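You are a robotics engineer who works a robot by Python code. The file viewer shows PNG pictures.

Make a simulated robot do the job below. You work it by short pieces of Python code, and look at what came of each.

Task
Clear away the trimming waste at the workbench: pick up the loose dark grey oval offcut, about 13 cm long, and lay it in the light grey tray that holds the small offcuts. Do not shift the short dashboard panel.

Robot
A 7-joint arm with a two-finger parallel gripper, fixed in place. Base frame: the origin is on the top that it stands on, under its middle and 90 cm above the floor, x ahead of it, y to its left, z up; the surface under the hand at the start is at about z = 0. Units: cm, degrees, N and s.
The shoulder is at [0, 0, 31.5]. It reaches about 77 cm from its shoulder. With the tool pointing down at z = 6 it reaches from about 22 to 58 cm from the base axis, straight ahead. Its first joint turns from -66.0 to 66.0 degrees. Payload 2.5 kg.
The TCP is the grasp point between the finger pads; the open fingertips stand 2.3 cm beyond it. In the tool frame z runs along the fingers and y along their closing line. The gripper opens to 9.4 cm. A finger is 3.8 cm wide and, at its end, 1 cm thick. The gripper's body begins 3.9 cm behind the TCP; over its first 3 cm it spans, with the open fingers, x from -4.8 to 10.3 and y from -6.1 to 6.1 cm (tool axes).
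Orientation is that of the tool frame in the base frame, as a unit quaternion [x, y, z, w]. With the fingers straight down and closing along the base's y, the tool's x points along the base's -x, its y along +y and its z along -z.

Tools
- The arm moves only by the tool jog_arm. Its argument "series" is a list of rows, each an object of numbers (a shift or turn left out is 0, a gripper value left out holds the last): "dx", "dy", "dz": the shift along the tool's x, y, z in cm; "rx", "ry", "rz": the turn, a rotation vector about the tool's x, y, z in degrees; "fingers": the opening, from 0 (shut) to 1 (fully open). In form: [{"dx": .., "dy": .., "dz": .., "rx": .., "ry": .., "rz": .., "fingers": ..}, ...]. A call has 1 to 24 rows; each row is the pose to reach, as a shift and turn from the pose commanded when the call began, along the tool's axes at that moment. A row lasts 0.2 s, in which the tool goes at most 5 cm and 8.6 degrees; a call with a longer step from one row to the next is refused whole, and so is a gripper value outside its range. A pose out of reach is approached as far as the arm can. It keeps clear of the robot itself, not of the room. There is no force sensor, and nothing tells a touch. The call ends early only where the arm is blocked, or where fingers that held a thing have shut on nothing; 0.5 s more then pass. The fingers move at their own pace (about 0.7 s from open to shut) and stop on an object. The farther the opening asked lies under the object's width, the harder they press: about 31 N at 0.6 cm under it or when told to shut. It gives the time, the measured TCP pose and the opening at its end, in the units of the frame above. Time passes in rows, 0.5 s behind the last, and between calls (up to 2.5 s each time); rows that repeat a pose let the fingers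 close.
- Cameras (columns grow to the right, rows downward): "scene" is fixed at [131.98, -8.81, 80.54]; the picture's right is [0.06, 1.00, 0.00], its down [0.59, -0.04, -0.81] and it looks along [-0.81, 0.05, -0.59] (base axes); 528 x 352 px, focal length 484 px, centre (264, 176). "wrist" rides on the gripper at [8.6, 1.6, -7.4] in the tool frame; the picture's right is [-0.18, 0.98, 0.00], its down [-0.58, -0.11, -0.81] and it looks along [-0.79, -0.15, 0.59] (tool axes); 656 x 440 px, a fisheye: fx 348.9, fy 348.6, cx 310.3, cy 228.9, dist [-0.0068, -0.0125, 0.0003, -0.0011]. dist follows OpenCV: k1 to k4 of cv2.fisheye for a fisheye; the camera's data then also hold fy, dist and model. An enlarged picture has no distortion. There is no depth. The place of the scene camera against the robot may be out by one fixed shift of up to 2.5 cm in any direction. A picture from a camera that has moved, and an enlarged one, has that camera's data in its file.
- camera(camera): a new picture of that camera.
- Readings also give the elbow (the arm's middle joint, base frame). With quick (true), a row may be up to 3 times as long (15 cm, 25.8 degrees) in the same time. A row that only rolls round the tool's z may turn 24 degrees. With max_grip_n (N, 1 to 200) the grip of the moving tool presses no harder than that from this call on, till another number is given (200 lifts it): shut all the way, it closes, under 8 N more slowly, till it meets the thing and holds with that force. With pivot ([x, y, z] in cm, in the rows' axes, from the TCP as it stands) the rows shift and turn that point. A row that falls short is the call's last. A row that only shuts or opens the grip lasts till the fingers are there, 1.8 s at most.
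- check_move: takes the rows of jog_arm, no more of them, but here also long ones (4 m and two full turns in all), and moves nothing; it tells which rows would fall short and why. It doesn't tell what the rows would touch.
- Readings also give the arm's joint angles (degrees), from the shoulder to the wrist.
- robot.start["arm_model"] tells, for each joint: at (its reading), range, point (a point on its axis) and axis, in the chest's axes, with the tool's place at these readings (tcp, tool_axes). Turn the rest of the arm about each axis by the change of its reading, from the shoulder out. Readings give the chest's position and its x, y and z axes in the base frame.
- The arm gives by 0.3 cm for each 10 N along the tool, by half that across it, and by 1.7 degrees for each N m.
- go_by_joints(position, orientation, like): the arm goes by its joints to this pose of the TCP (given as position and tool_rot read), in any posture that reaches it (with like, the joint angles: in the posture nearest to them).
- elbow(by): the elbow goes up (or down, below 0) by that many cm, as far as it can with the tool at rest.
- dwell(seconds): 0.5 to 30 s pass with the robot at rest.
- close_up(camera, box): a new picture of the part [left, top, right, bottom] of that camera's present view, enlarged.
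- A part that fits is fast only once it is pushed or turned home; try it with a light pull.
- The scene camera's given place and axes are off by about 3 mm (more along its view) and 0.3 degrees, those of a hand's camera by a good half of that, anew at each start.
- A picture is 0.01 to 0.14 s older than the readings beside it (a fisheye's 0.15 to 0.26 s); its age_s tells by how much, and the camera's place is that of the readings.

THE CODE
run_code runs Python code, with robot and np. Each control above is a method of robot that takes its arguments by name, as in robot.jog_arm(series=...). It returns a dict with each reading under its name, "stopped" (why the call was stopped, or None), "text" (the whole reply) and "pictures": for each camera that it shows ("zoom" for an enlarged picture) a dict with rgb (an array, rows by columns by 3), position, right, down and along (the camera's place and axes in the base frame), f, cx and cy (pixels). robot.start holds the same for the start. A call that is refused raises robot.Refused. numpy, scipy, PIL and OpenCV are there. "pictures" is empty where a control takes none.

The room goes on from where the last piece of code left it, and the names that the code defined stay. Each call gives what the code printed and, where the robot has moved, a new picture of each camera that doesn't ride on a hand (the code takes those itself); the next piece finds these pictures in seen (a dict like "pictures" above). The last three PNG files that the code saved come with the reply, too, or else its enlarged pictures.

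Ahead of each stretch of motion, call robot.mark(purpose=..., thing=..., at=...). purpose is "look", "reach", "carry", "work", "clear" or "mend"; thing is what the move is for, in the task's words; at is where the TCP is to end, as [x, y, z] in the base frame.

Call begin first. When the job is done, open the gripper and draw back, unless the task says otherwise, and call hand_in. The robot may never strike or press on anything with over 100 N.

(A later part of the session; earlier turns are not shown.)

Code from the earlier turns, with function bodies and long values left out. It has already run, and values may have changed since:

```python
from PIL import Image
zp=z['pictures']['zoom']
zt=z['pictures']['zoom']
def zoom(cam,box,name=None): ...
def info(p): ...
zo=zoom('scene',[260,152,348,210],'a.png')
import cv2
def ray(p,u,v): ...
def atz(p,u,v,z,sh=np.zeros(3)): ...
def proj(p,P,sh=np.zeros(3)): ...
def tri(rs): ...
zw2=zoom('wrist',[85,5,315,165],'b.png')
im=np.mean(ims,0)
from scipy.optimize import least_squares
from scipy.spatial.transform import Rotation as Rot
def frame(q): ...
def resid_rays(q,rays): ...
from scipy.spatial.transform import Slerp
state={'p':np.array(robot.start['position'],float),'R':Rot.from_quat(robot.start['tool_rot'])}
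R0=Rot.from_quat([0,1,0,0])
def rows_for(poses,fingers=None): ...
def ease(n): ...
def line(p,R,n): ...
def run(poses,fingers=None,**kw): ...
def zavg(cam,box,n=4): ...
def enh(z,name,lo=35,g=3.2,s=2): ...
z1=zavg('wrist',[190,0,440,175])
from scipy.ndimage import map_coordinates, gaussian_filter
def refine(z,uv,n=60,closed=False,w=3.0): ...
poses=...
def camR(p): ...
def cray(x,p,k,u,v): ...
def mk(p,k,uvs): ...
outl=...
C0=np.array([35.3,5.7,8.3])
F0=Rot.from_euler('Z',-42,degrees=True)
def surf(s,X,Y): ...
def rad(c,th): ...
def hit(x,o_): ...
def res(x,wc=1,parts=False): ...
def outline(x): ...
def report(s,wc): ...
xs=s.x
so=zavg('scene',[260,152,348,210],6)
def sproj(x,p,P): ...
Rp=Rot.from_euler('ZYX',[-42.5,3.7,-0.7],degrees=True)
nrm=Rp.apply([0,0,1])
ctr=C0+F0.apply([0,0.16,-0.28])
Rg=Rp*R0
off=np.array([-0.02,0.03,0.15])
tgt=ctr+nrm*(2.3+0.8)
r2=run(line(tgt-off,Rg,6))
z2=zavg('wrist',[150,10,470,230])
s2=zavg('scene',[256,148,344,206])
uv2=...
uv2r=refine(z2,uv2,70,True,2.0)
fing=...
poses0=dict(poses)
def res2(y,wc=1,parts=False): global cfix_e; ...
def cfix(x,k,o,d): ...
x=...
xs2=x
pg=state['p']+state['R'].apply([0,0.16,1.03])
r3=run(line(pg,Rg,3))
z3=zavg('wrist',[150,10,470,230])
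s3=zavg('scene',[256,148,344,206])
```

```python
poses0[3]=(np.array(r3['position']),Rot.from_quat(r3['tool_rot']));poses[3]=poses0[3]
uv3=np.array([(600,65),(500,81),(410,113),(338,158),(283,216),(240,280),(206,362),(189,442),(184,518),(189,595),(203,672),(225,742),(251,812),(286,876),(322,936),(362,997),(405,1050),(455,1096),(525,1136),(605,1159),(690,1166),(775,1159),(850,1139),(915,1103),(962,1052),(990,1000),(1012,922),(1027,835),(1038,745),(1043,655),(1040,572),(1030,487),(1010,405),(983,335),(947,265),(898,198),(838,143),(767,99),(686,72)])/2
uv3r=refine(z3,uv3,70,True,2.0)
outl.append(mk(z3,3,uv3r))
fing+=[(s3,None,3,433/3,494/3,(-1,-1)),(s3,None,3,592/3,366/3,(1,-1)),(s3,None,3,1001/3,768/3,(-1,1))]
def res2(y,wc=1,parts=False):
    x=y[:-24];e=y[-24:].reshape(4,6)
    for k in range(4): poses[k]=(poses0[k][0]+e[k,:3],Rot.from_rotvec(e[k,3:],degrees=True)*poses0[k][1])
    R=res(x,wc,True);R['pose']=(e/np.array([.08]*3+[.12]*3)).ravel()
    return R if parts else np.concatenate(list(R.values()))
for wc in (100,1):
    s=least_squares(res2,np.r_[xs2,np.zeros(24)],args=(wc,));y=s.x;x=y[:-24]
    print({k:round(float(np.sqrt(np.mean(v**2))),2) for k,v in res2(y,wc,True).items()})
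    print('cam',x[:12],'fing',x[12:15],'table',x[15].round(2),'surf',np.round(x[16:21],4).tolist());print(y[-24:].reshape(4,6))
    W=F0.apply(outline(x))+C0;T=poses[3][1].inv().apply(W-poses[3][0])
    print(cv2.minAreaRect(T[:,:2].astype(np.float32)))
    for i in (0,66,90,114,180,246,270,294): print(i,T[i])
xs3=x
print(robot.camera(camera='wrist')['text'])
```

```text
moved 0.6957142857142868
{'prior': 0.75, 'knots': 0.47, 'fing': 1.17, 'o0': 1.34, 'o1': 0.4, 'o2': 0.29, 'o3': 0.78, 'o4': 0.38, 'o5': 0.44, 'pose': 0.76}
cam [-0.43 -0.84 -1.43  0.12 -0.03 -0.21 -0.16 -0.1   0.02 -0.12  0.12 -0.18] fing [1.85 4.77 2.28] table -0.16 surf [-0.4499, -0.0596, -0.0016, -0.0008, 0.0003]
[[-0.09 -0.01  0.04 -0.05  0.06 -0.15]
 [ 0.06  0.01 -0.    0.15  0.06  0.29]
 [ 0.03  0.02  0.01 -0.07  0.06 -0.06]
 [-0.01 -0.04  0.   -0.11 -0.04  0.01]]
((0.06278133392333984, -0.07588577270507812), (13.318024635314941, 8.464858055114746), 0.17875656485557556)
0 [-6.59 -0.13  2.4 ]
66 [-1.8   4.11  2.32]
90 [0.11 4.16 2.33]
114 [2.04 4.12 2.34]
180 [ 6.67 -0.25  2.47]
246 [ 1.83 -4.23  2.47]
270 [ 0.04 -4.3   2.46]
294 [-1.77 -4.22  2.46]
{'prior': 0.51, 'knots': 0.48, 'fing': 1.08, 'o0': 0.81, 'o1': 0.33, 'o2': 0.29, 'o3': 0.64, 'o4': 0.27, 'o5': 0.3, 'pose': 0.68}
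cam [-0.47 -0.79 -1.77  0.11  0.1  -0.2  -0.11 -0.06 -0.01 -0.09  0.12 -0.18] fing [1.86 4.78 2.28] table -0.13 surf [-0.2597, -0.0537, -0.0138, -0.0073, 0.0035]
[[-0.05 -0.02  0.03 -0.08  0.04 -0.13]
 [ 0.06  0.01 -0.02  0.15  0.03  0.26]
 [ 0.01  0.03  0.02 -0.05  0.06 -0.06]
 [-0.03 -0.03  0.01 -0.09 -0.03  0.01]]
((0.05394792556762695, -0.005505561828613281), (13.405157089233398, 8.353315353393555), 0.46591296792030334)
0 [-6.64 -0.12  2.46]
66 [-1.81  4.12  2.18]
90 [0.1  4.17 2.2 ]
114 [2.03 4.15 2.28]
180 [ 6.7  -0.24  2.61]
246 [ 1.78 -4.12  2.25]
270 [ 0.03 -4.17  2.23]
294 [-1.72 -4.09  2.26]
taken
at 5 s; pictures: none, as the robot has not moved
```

```python
pg=state['p']+state['R'].apply([0,0,0.28])
robot.mark(purpose='reach',thing='dark grey oval offcut',at=[float(v) for v in pg])
r4=run([(pg,Rg)])
print(poses0[3][1].inv().apply(np.array(r4['position'])-poses0[3][0]))
z4=zavg('wrist',[150,10,470,230]); enh(z4,'a.png',10,1.6)
s4=zavg('scene',[256,148,344,206]); enh(s4,'b.png',0,2.0,3)
def shift(a,b,box):
    l,t,r_,bt=box
    A=a['rgb'][t:bt,l:r_].mean(2).astype(np.float32);B=b['rgb'][t:bt,l:r_].mean(2).astype(np.float32)
    return np.round(cv2.phaseCorrelate(A,B,cv2.createHanningWindow(A.shape[::-1],cv2.CV_32F))[0],2)
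print('hand',shift(s3,s4,(260,40,420,200)),shift(s2,s3,(260,40,420,200)),'panel',shift(s2,s4,(0,220,100,340)))
```

```text
time_s: 5.1
position: [35.65, 5.76, 10.18]
tool_rot: [0.363, 0.931, 0.001, -0.037]
finger_gap: 9.38
joint angles: [-13.4, 39.9, -6.1, 113.6, 11.9, 30.7, 40.7]
elbow: [21.01, 4.49, 52.6]
joints allow a turn about the tool's z of: [170.0, -270.0]
chest position: [0.01, -0.02, 31.39]
chest axes: [[1.0, 0.0, 0.0001], [0.0, 1.0, 0.0], [-0.0001, 0.0, 1.0]] 
stopped None err [ 0.02 -0.09  0.53] [-0.34  0.71 -0.1 ]
[-0.02  0.01  0.05]
hand [0.3 1.7] [ 2.64 18.16] panel [ 0.16 -0.2 ]
at 5 s; pictures: scene, a.png, b.png
```

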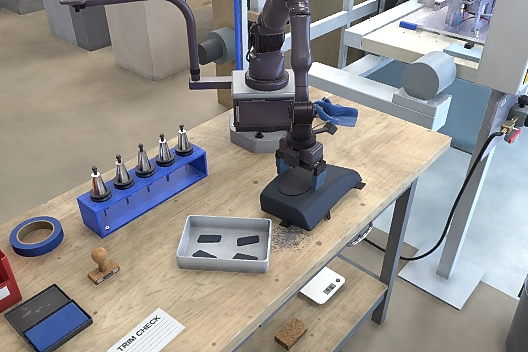

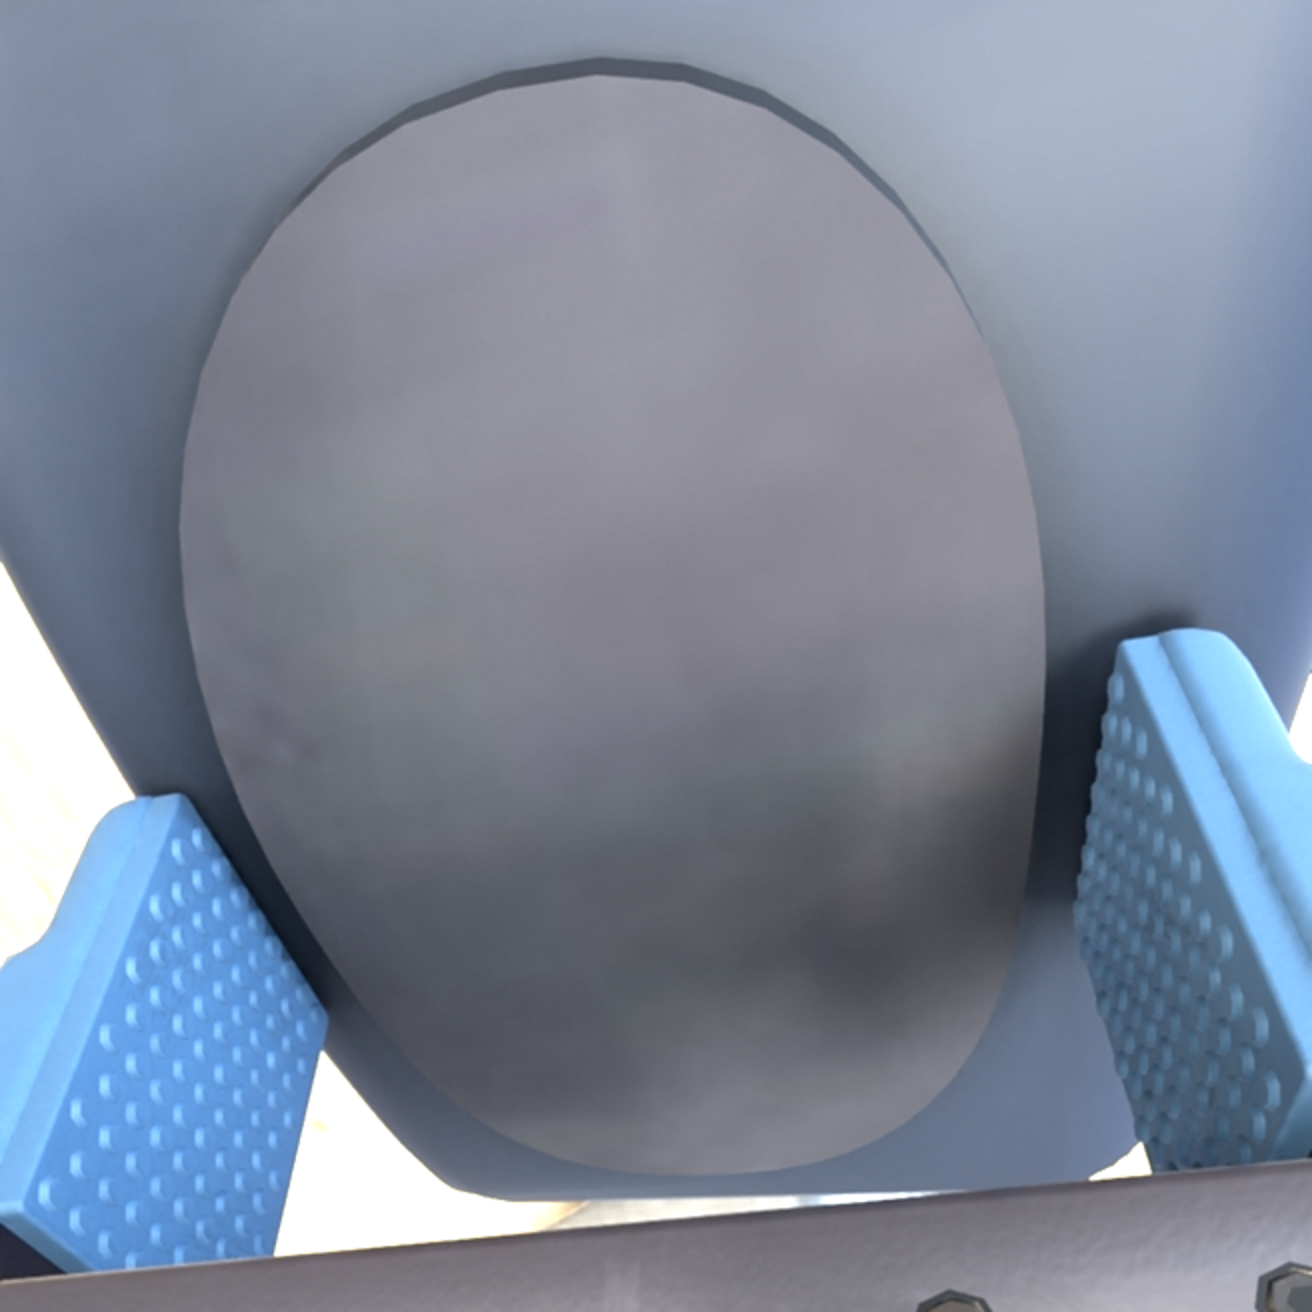

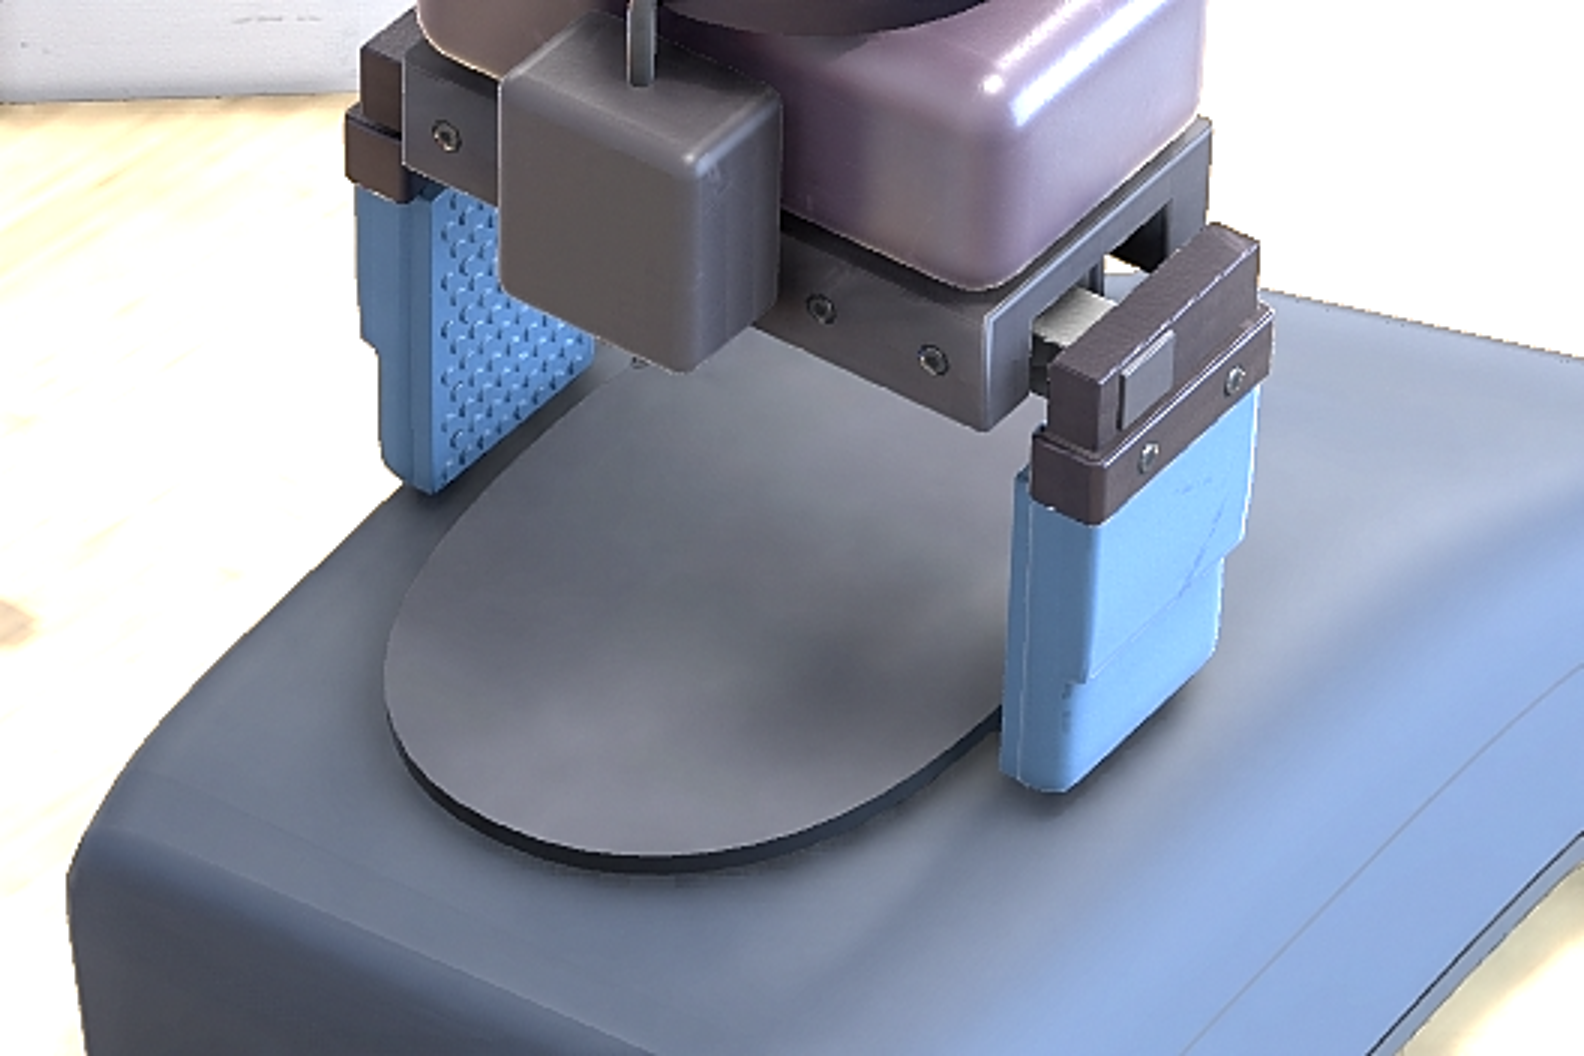

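```python
ys3=y.copy();res2(ys3)
def cproj(x,p,k,P):
    if k is None: return sproj(x,p,P)
    o,A=cfix(x,k,np.array(p['position']),camR(p).T)
    q=dict(p);q['position']=o;q['right'],q['down'],q['along']=A
    return proj(q,P)
def ortho(p,k,xr,yr,dz,step=0.02):
    X,Y=np.meshgrid(np.arange(*xr,step),np.arange(*yr,step),indexing='ij')
    P=F0.apply(np.stack([X.ravel(),Y.ravel(),surf(xs3[16:21],X.ravel(),Y.ravel())+dz],1))+C0
    u=cproj(xs3,p,k,P)-0.5
    return map_coordinates(p['rgb'].mean(2),[u[:,1],u[:,0]],order=1).reshape(X.shape)
def bp(a,s1=3,s2=14): return gaussian_filter(a,s1)-gaussian_filter(a,s2)
zo4=dict(zo);zo4['rgb']=im
views=[(so,None),(zo4,None),(z1,1),(z2,2),(z3,3)]
t=[bp(ortho(p,k,(-4.2,3.5),(-3.45,-1),0)) for p,k in views]
Image.fromarray(np.clip(128+np.hstack([a/a.std()*35 for a in t]),0,255).astype(np.uint8)).resize((1230,770)).save('a.png')
for xr,yr in [((-4,-2),(-3.5,-2.2)),((-2.5,0),(-3.7,-2.2)),((0,3),(-3.5,-2)),((-2,2),(-1.5,1.5)),((-2,2),(1.5,4)),((3,5.5),(-2,2)),((-5.5,-3),(-2,2))]:
    out=[]
    for a,b in [(0,2),(1,2),(0,3),(1,4)]:
        dzs=np.arange(-0.6,0.81,0.04)
        c=[np.corrcoef(bp(ortho(*views[a],xr,yr,d,0.04),1.5,6).ravel(),bp(ortho(*views[b],xr,yr,d,0.04),1.5,6).ravel())[0,1] for d in dzs]
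        out.append((round(float(dzs[np.argmax(c)]),2),round(float(max(c)),2)))
    print(xr,yr,out)
```

```text
(-4, -2) (-3.5, -2.2) [(0.64, 0.4), (0.8, 0.43), (0.64, 0.42), (0.2, 0.38)]
(-2.5, 0) (-3.7, -2.2) [(0.16, 0.93), (0.16, 0.89), (0.16, 0.81), (0.2, 0.72)]
(0, 3) (-3.5, -2) [(0.08, 0.65), (0.12, 0.61), (0.08, 0.7), (0.08, 0.67)]
(-2, 2) (-1.5, 1.5) [(0.04, 0.67), (0.04, 0.58), (0.04, 0.56), (0.08, 0.35)]
(-2, 2) (1.5, 4) [(0.0, 0.88), (0.0, 0.43), (-0.6, 0.06), (0.0, 0.45)]
(3, 5.5) (-2, 2) [(0.0, 0.8), (0.0, 0.64), (0.0, 0.67), (0.0, 0.39)]
(-5.5, -3) (-2, 2) [(0.0, 0.07), (-0.6, 0.09), (0.08, 0.57), (0.08, 0.55)]
at 5 s; pictures: a.png
```

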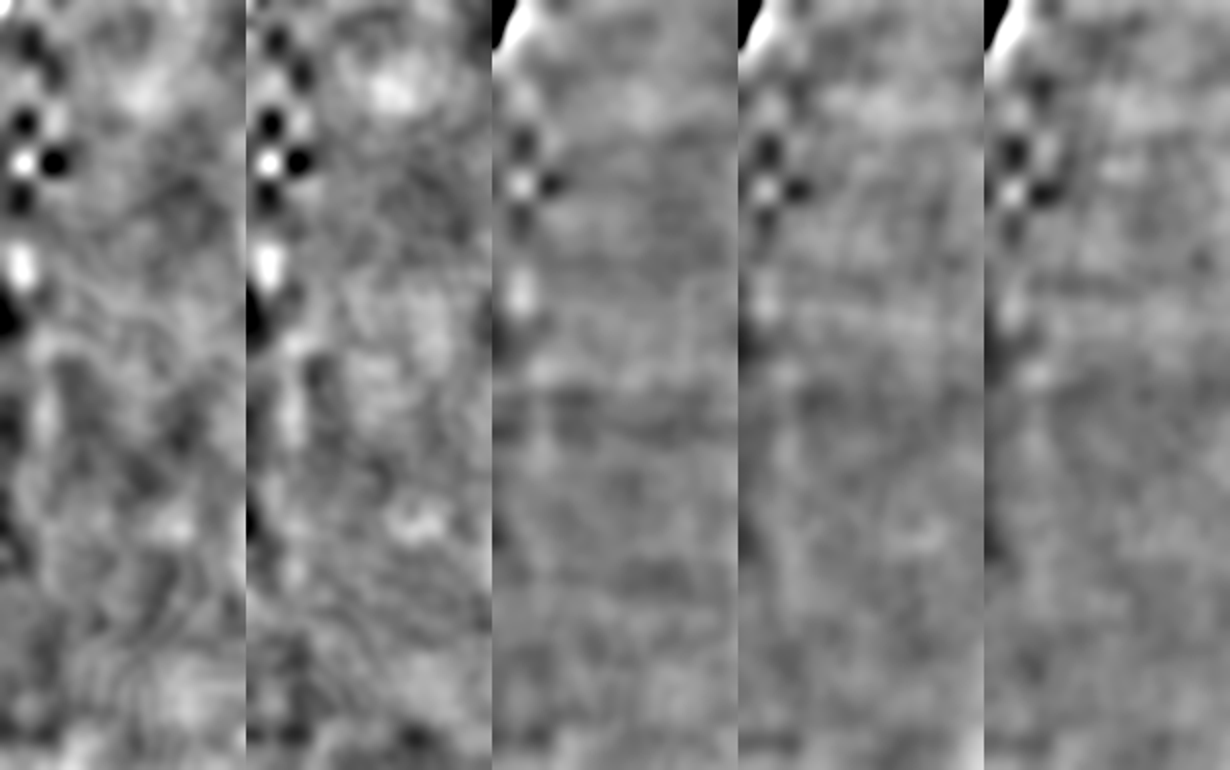

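```python
Rg2=Rot.from_euler('ZYX',[-42.6,4.2,-1.9],degrees=True)*R0
pg=state['p']+state['R'].apply([0,0,-0.32])
robot.mark(purpose='reach',thing='dark grey oval offcut',at=[float(v) for v in pg])
r5=run([(pg,Rg2),(pg,Rg2),(pg,Rg2)],[1,0,0],max_grip_n=15)
z5=zavg('wrist',[150,10,470,230]); enh(z5,'a.png',10,1.6)
s5=zavg('scene',[256,148,344,206]); enh(s5,'b.png',0,2.0,3)
print('panel',shift(s2,s5,(0,220,100,340)))
```

```text
time_s: 6.4
position: [35.72, 5.8, 10.22]
tool_rot: [0.363, 0.931, -0.003, -0.043]
finger_gap: 8.16
joint angles: [-13.4, 40.3, -6.2, 113.0, 11.8, 31.8, 40.8]
elbow: [21.12, 4.67, 52.96]
joints allow a turn about the tool's z of: [170.0, -270.0]
chest position: [0.01, -0.02, 31.39]
chest axes: [[1.0, 0.0, 0.0], [0.0, 1.0, 0.0], [0.0, 0.0, 1.0]] 
stopped None err [ 0.07 -0.03  0.25] [ 0.02  0.34 -0.07]
panel [8.96 4.71]
at 6 s; pictures: scene, a.png, b.png
```

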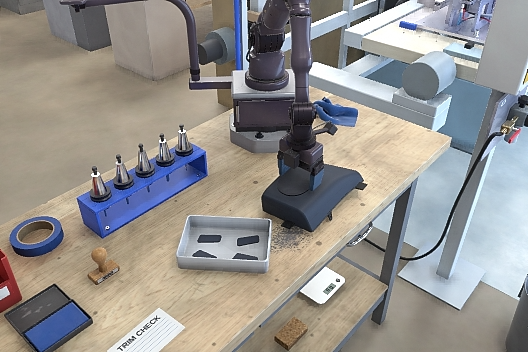

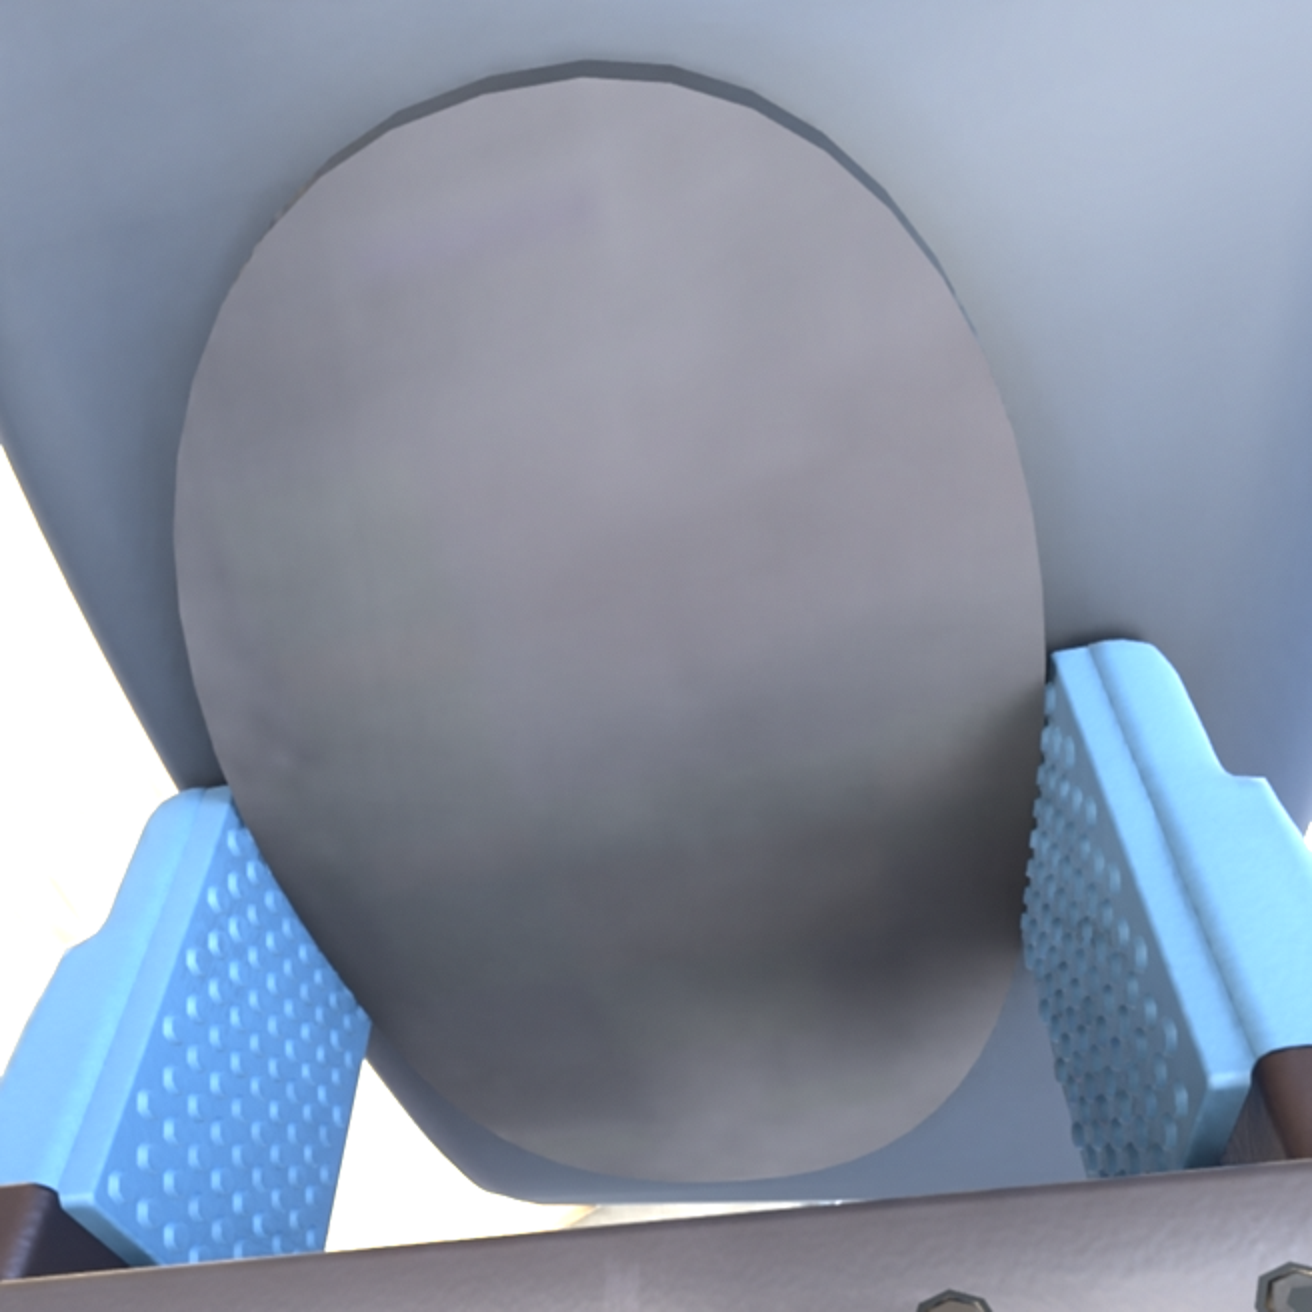

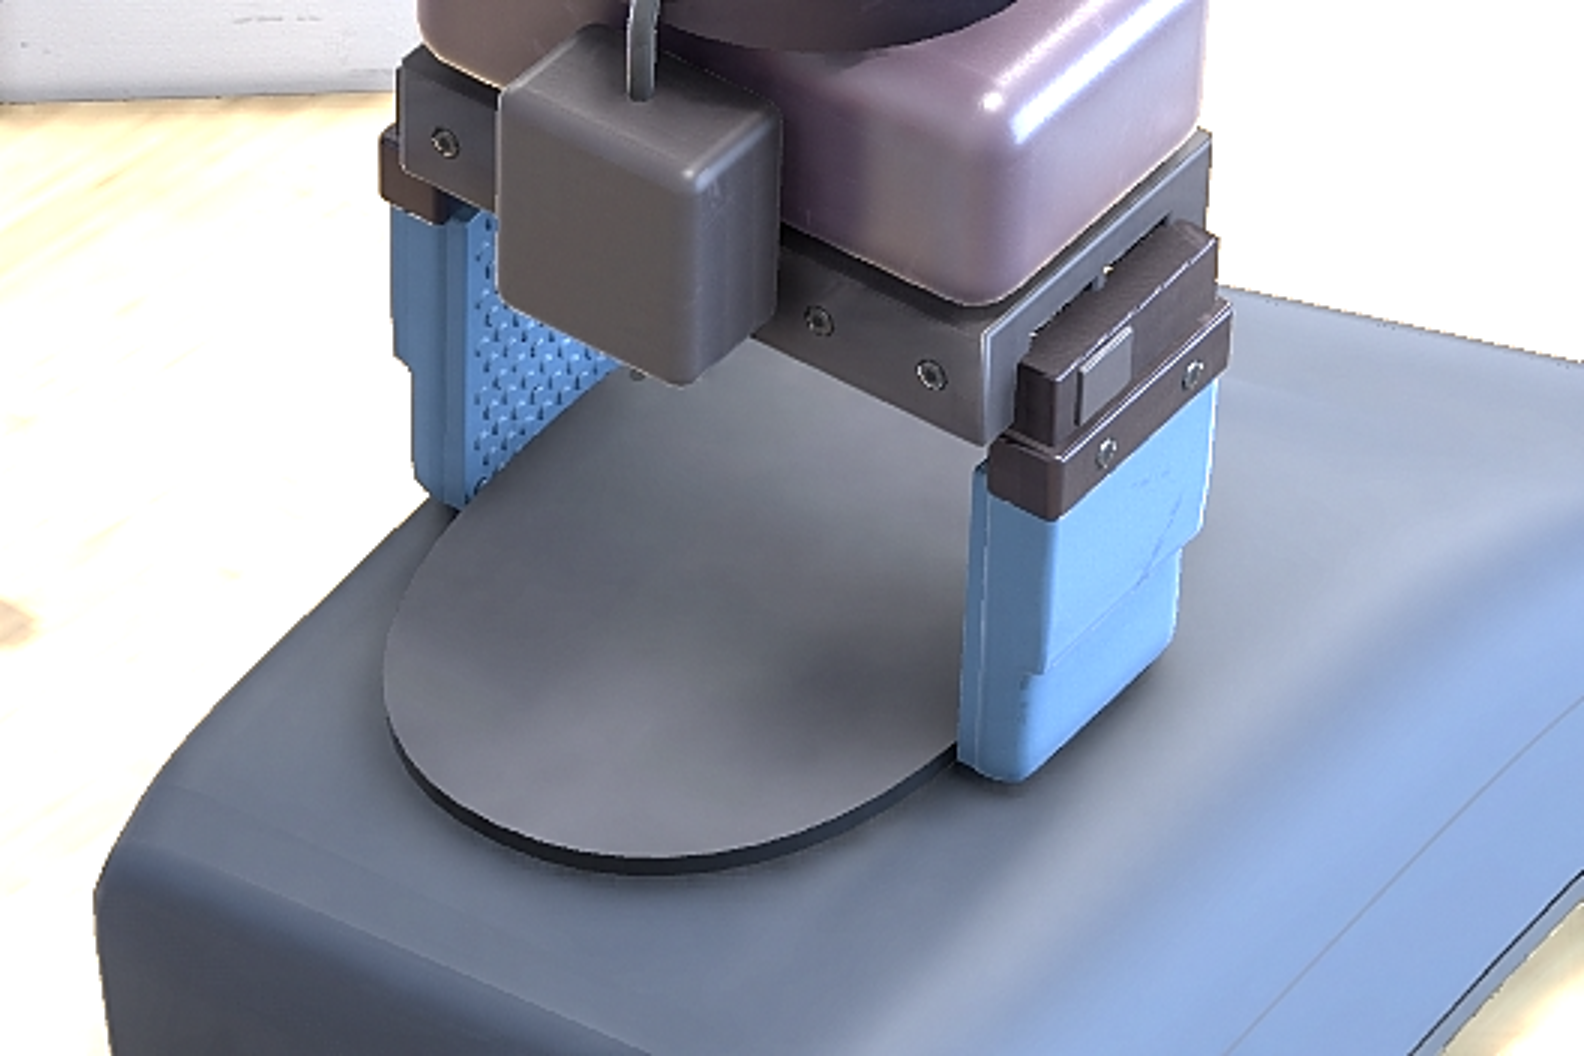

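```python
zp5=zavg('scene',[245,145,385,245]);zpf=dict(zp);zpf['rgb']=zp['rgb'].astype(float)
def panel_shift(zn):
    for nm,box,zz in [('near tab',(130,250,200,300),2),('corner',(215,265,275,320),0),('far tab',(395,105,460,170),2),('left corner',(55,200,115,250),0)]:
        l,t,r_,b=box
        T=np.clip(zpf['rgb'][t:b,l:r_].mean(2),60,130).astype(np.float32);S=np.clip(zn['rgb'][t-14:b+14,l-14:r_+14].mean(2),60,130).astype(np.float32)
        M=cv2.matchTemplate(cv2.resize(S,None,fx=4,fy=4),cv2.resize(T,None,fx=4,fy=4),cv2.TM_CCOEFF_NORMED);_,c,_,loc=cv2.minMaxLoc(M)
        d=np.array(loc)/4-14;u,v=(l+r_)/2,(t+b)/2
        D=atz(zp,u+d[0],v+d[1],zz,xs3[:3])-atz(zp,u,v,zz,xs3[:3])
        print(nm,d,round(c,2),D,'F0',F0.inv().apply(D),'at',F0.inv().apply(atz(zp,u,v,zz,xs3[:3])-C0))
panel_shift(zp5)
Image.fromarray(np.vstack([zp['rgb'],zp5['rgb'].astype(np.uint8)])).resize((792,1056)).save('a.png')
cs=[]
for a,b in [((215,560),(103,81)),((1192,512),(422,97)),((1243,1072),(410,258)),((543,1095),(55,240))]:
    t=tri([cray(xs3,zw2,0,a[0]/2,a[1]/2),cray(xs3,zt,None,*b)]);print(t);cs.append(t[0])
cs=np.array(cs);tc=cs.mean(0);ax=(cs[0]+cs[3]-cs[1]-cs[2])/2;print(tc,np.degrees(np.arctan2(ax[1],ax[0])))
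for a,b in [((617,680),(184,168)),((1003,657),(335,176)),((510,635),(150,155)),((1085,575),(373,158)),((630,845),(146,214)),((968,842),(293,227))]:
    print(tri([cray(xs3,zw2,0,a[0]/2,a[1]/2),cray(xs3,zt,None,*b)]))
FT=Rot.from_euler('Z',np.arctan2(ax[1],ax[0]))
def wz(u,v,zz):
    o,d=cray(xs3,zw2,0,u/2,v/2);return o+d*(zz-o[2])/d[2]
for poly in [[(497,635),(712,615),(738,712),(530,748)],[(888,642),(1090,565),(1120,665),(925,750)],[(625,838),(828,905),(803,970),(595,910)],[(960,838),(1158,865),(1142,940),(940,920)]]:
    print([FT.inv().apply(wz(u,v,.55)-tc)[:2] for u,v in poly])
```

```text
near tab [5.75 3.  ] 0.94 [0.33 0.36 0.  ] F0 [0.   0.48 0.  ] at [10.44  3.49 -6.3 ]
corner [6.25 3.  ] 0.97 [0.33 0.38 0.  ] F0 [-0.01  0.51  0.  ] at [ 6.64  7.57 -8.3 ]
far tab [5.25 2.  ] 1.0 [0.27 0.34 0.  ] F0 [-0.02  0.43  0.  ] at [-14.29   9.79  -6.3 ]
left corner [5.25 2.75] 1.0 [0.33 0.36 0.  ] F0 [0.01 0.49 0.  ] at [ 7.8  -5.51 -8.3 ]
(array([ 42.99, -21.4 ,   3.74]), [0.07679502234540257, 0.07679502234539856])
(array([45.7 , -2.24,  3.8 ]), [0.00030322717799873575, 0.0003032271779963688])
(array([58.93, -4.  ,  3.84]), [0.0857747397247648, 0.0857747397247682])
(array([ 56.25, -23.26,   3.71]), [0.057216652599994526, 0.057216652600004136])
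[ 50.97 -12.72   3.77] -97.99152144535454
(array([ 47.67, -16.6 ,   0.68]), [0.04685706746467438, 0.046857067464686646])
(array([48.85, -7.63,  0.61]), [0.023599745628763418, 0.02359974562876337])
(array([ 46.35, -18.59,   0.56]), [0.1490114531859894, 0.14901145318598732])
(array([47.52, -5.27,  0.69]), [0.041206952446160745, 0.041206952446165894])
(array([ 51.45, -18.66,   0.67]), [0.09532409783974456, 0.0953240978397487])
(array([ 52.99, -10.15,   0.62]), [0.0925122136200614, 0.09251221362006161])
[array([ 6.59, -3.77]), array([ 1.56, -3.96]), array([ 1.77, -1.82]), array([ 7.11, -1.2 ])]
[array([-2.22, -3.21]), array([-7.07, -4.59]), array([-7.42, -2.47]), array([-2.42, -0.72])]
[array([5.82, 1.18]), array([1.25, 3.29]), array([2.58, 5.24]), array([7.51, 3.15])]
[array([-2.72,  1.57]), array([-7.68,  2.54]), array([-6.97,  4.73]), array([-1.62,  3.87])]
at 6 s; pictures: a.png
```

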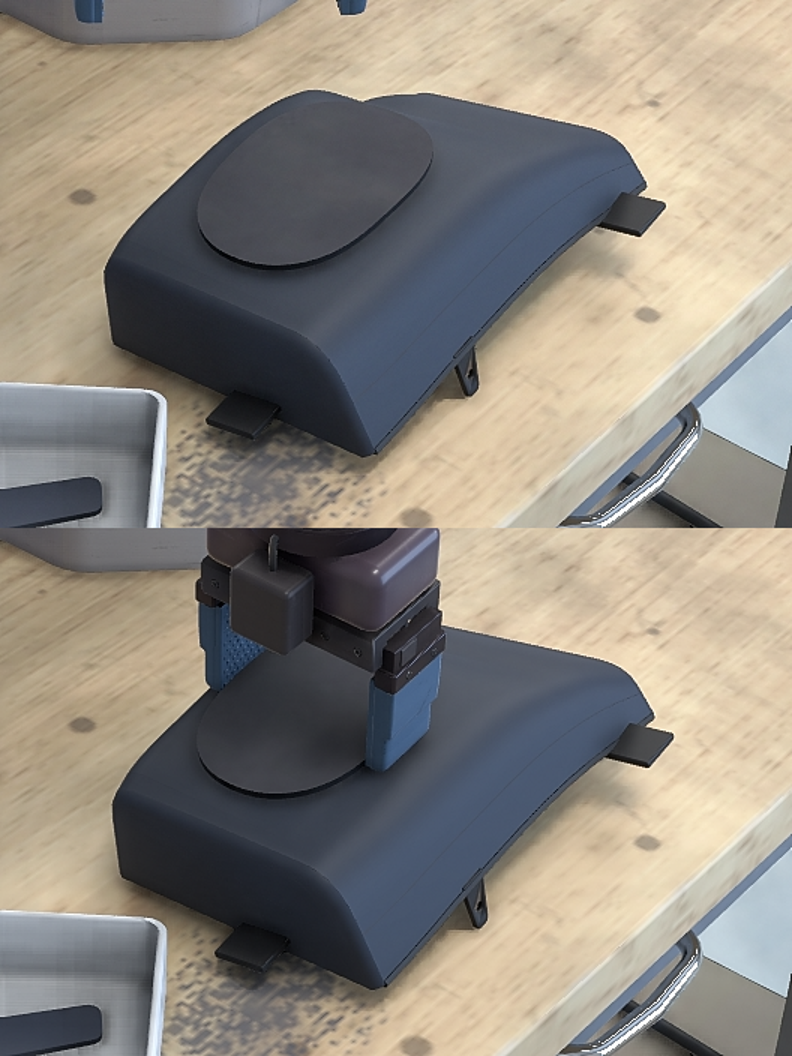

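```python
pm=state['p']+F0.apply([0,-0.52,0])
robot.mark(purpose='mend',thing='short dashboard panel',at=[float(v) for v in pm])
r6=run(line(pm,Rg2,2))
zp6=zavg('scene',[245,145,385,245]);panel_shift(zp6)
enh(zp6,'a.png',0,1.5)
```

```text
time_s: 7.1
position: [35.36, 5.41, 10.1]
tool_rot: [0.364, 0.93, -0.001, -0.042]
finger_gap: 8.16
joint angles: [-12.9, 39.9, -6.1, 113.8, 11.9, 31.3, 40.4]
elbow: [20.72, 4.35, 52.89]
joints allow a turn about the tool's z of: [170.0, -270.0]
chest position: [0.01, -0.02, 31.39]
chest axes: [[1.0, 0.0, 0.0], [0.0, 1.0, 0.0], [0.0, 0.0, 1.0]] 
stopped None err [ 0.06 -0.04  0.13] [ 0.19  0.16 -0.23]
near tab [1.  0.5] 0.96 [0.05 0.06 0.  ] F0 [-0.    0.08  0.  ] at [10.44  3.49 -6.3 ]
corner [3.   1.75] 0.98 [0.19 0.18 0.  ] F0 [0.02 0.26 0.  ] at [ 6.64  7.57 -8.3 ]
far tab [3.5  1.75] 0.99 [0.23 0.21 0.  ] F0 [0.03 0.31 0.  ] at [-14.29   9.79  -6.3 ]
left corner [3.  1.5] 1.0 [0.18 0.2  0.  ] F0 [-0.    0.27  0.  ] at [ 7.8  -5.51 -8.3 ]
at 7 s; pictures: scene, a.png
```

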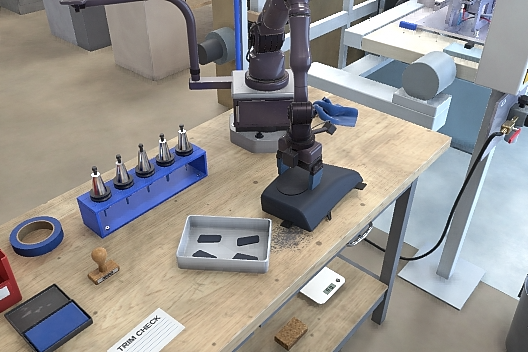

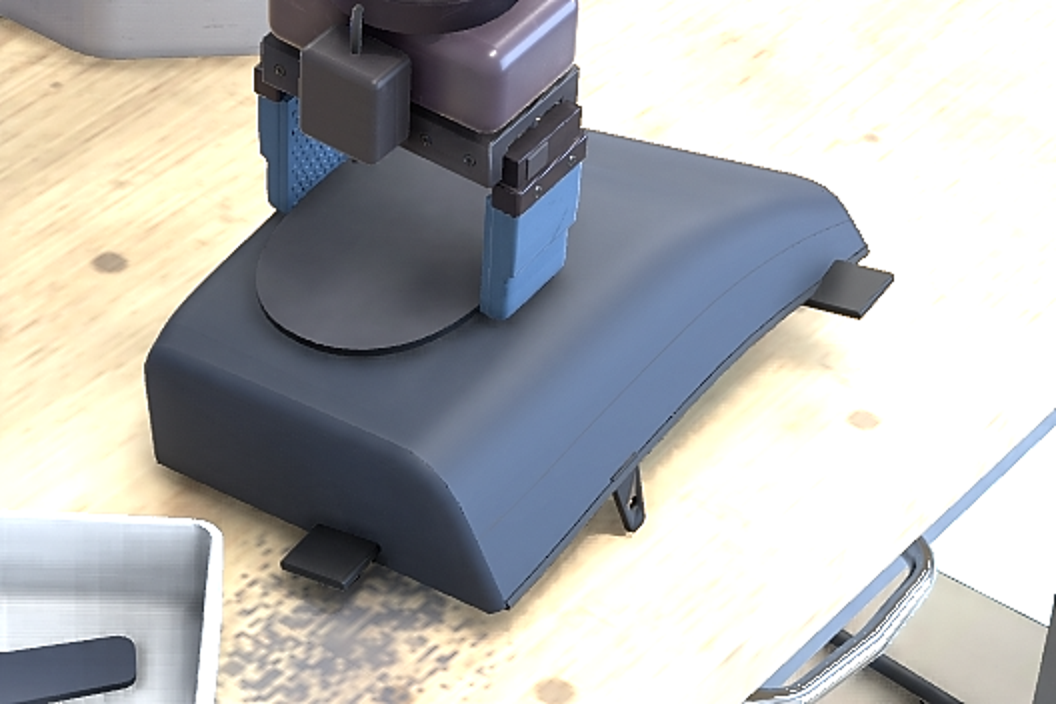

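```python
Rt=Rot.from_euler('ZYX',[-98,0.8,-0.4],degrees=True)*R0
T=np.array([tc[0],tc[1],7.5])
P0=state['p'].copy();P1=P0+[0.3,-0.1,7];P2=np.array([T[0],T[1],18.5]);n=15
sl=Slerp([0,1],Rot.concatenate([state['R'],Rt]))
ps=[]
for i in range(1,n+1):
    u=i/n;t=0.5*u+0.5*u*u*(3-2*u)
    p=(1-t)**3*P0+3*(1-t)**2*t*P1+3*(1-t)*t*t*P2+t**3*T
    v=np.clip((i-1)/(n-1),0,1);ps.append((p,sl(v*v*(3-2*v))))
    print(p,F0.inv().apply(p-C0)[:2])
ck=robot.check_move(series=rows_for(ps+[(T-[0,0,4.5],Rt)]))['text'];print(ck)
if 'every row is in reach' in ck:
    robot.mark(purpose='carry',thing='dark grey oval offcut',at=[float(T[0]),float(T[1]),3.2])
    r7=run(ps)
    w7=robot.camera(camera='wrist')['pictures']['wrist']
    Image.fromarray(w7['rgb']).resize((1312,880),Image.LANCZOS).save('a.png')
    s7=zavg('scene',[165,195,295,285]);enh(s7,'b.png',0,1.1,3)
```

```text
[35.41  5.35 10.78] [ 0.31 -0.18]
[35.74  5.   11.74] [ 0.79 -0.23]
[36.38  4.28 12.76] [ 1.75 -0.33]
[37.38  3.14 13.74] [ 3.26 -0.51]
[38.75  1.56 14.57] [ 5.33 -0.77]
[40.41 -0.37 15.17] [ 7.86 -1.09]
[42.28 -2.55 15.47] [10.71 -1.46]
[44.21 -4.8  15.41] [13.65 -1.84]
[46.07 -6.97 14.97] [16.48 -2.21]
[47.71 -8.9  14.16] [18.99 -2.55]
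[ 49.04 -10.46  13.03] [21.03 -2.82]
[ 50.01 -11.6   11.67] [22.5  -3.01]
[ 50.61 -12.3   10.2 ] [23.42 -3.13]
[ 50.9  -12.64   8.75] [23.86 -3.19]
[ 50.97 -12.72   7.5 ] [23.97 -3.21]
every row is in reach
time_s: 10.6
position: [51.11, -12.7, 7.48]
tool_rot: [0.754, 0.657, 0.005, -0.009]
finger_gap: 8.16
joint angles: [3.7, 66.0, -19.5, 66.4, 24.0, 51.8, 70.4]
elbow: [28.3, -2.78, 41.37]
joints allow a turn about the tool's z of: [110.0, -280.0]
chest position: [0.01, -0.02, 31.39]
chest axes: [[1.0, 0.0, 0.0], [0.0, 1.0, 0.0], [0.0, 0.0, 1.0]] 
stopped None err [ 0.14  0.02 -0.02] [ 0.31 -0.04  0.13]
at 11 s; pictures: scene, a.png, b.png
```

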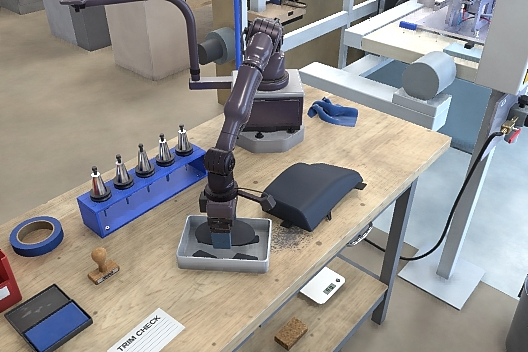

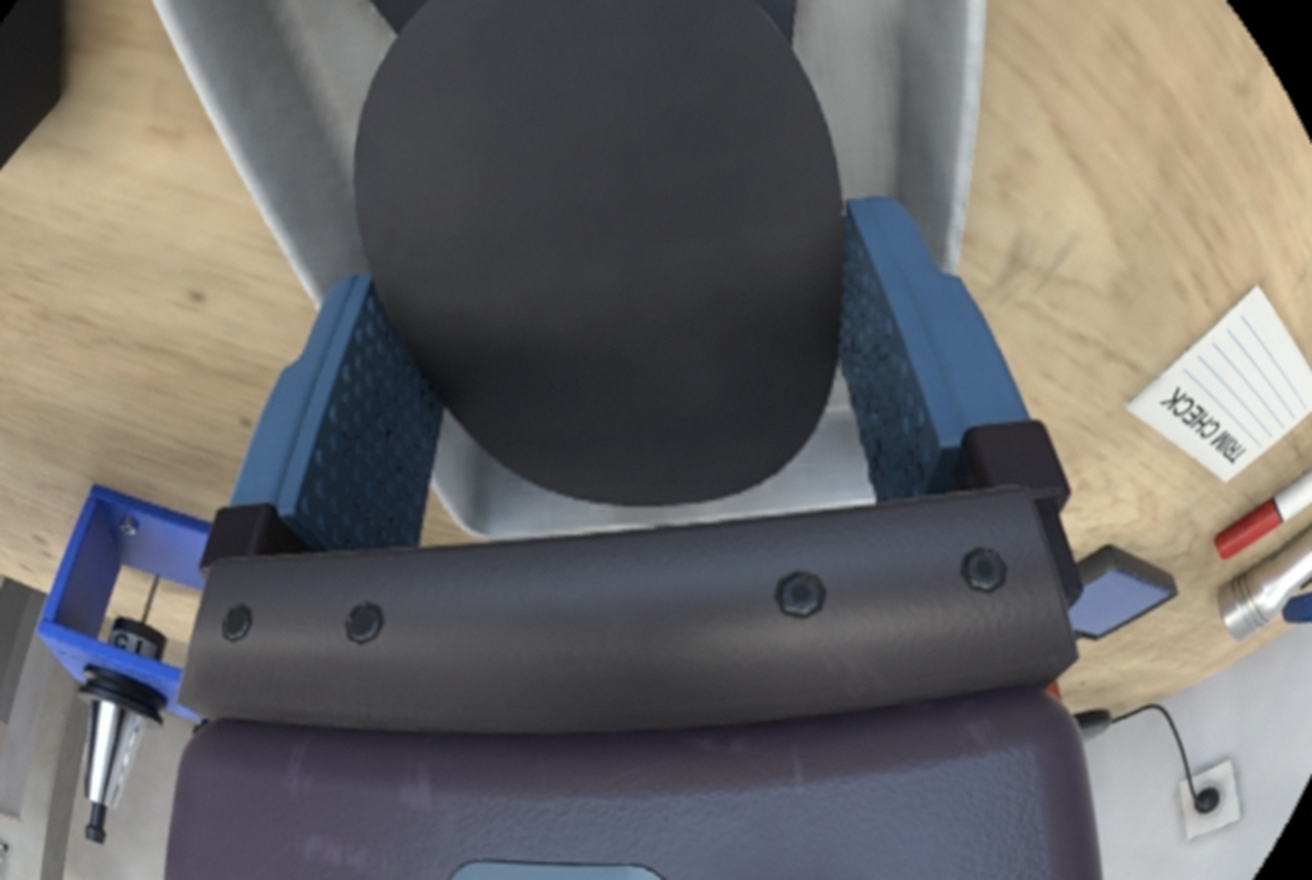

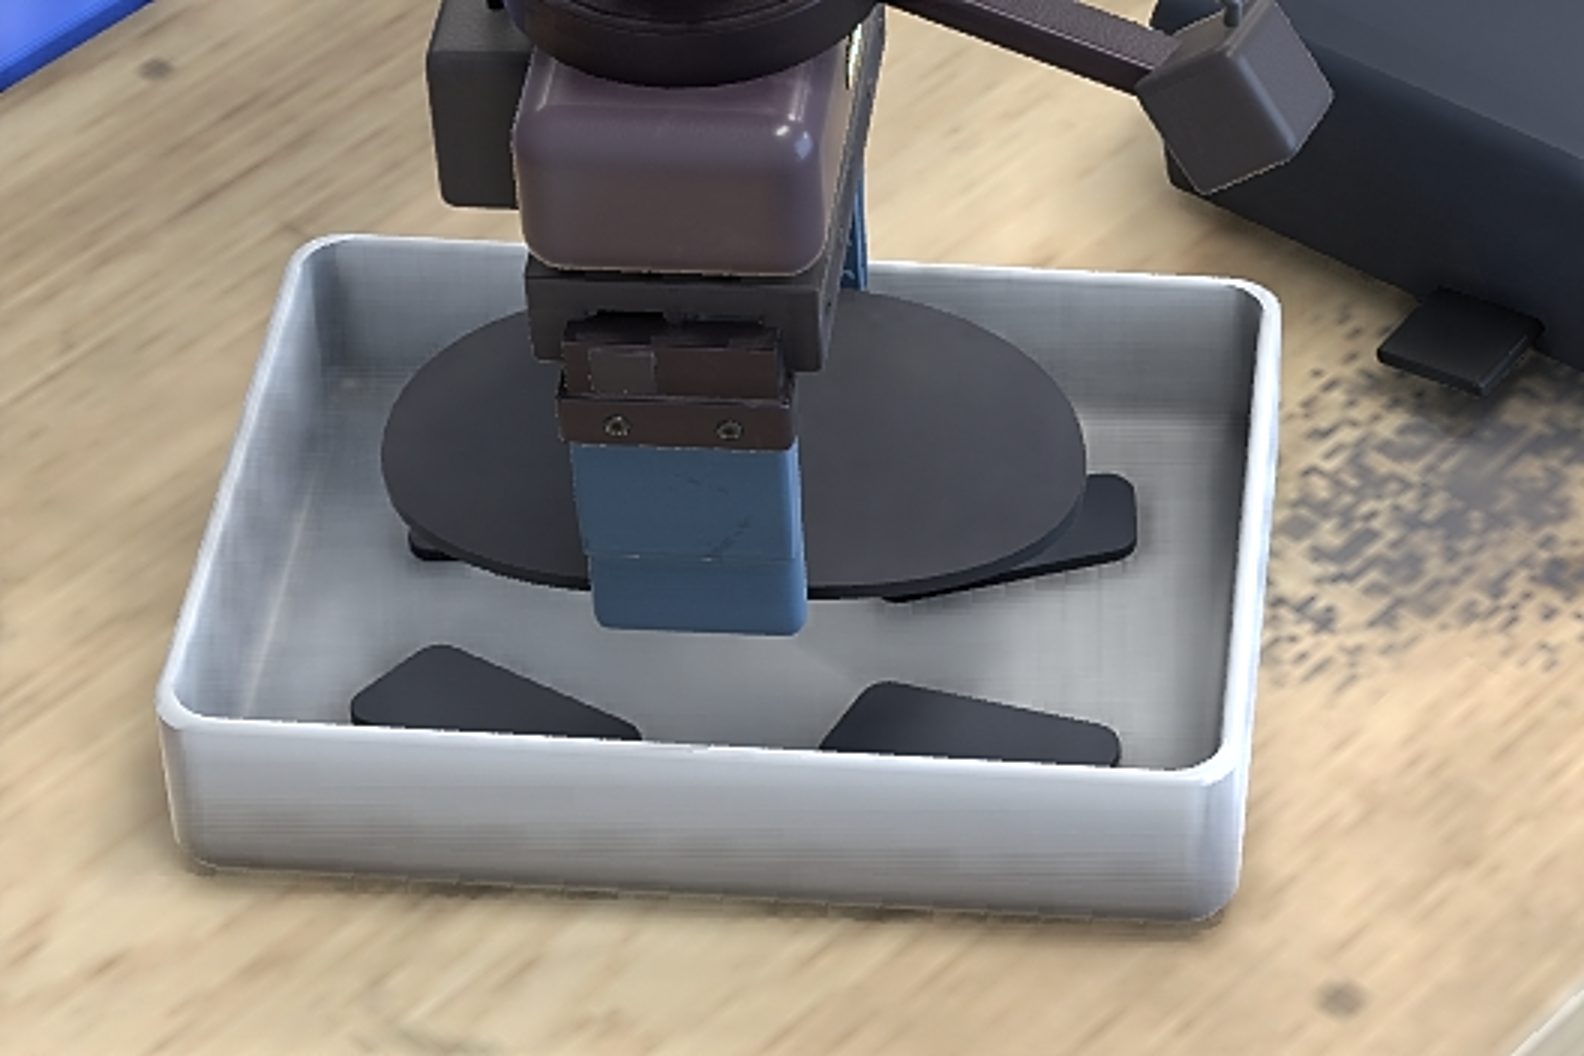

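```python
poses0[7]=poses[7]=(np.array(r7['position']),Rot.from_quat(r7['tool_rot']))
Q=[]
for u,v in [(165,5),(318,295),(975,5),(950,265)]:
    o,d=cray(xs3,w7,7,u/2,v/2);P=o+d*(3.8-o[2])/d[2];Q.append(poses[7][1].inv().apply(P-poses[7][0]))
Q=np.array(Q);print(Q)
dy=Q[:,1].mean()
if abs(dy)<0.6 and np.abs(Q[:,1]-dy).min()>6.5:
    pl=state['p']+state['R'].apply([0,dy,0]);pl[2]=3.15
    robot.mark(purpose='carry',thing='dark grey oval offcut',at=[float(v) for v in pl])
    r8=run(line(pl,Rt,5))
    z8=zavg('wrist',[150,10,470,230]); enh(z8,'a.png',0,1.4)
    s8=zavg('scene',[165,195,295,285]);enh(s8,'b.png',0,1.3,3)
```

```text
[[ 7.91 -6.72  3.88]
 [ 0.58 -6.69  3.74]
 [ 4.88  6.85  3.73]
 [-0.91  6.89  3.61]]
time_s: 11.8
position: [51.0, -12.75, 3.31]
tool_rot: [0.753, 0.658, 0.005, -0.009]
finger_gap: 8.16
joint angles: [4.5, 71.6, -18.4, 63.4, 24.7, 49.2, 70.4]
elbow: [29.27, -2.98, 38.51]
joints allow a turn about the tool's z of: [110.0, -280.0]
chest position: [0.01, -0.02, 31.39]
chest axes: [[1.0, 0.0, 0.0001], [0.0, 1.0, 0.0], [-0.0001, 0.0, 1.0]] 
stopped None err [-0.05 -0.02  0.16] [ 0.31 -0.04  0.29]
at 12 s; pictures: scene, a.png, b.png
```

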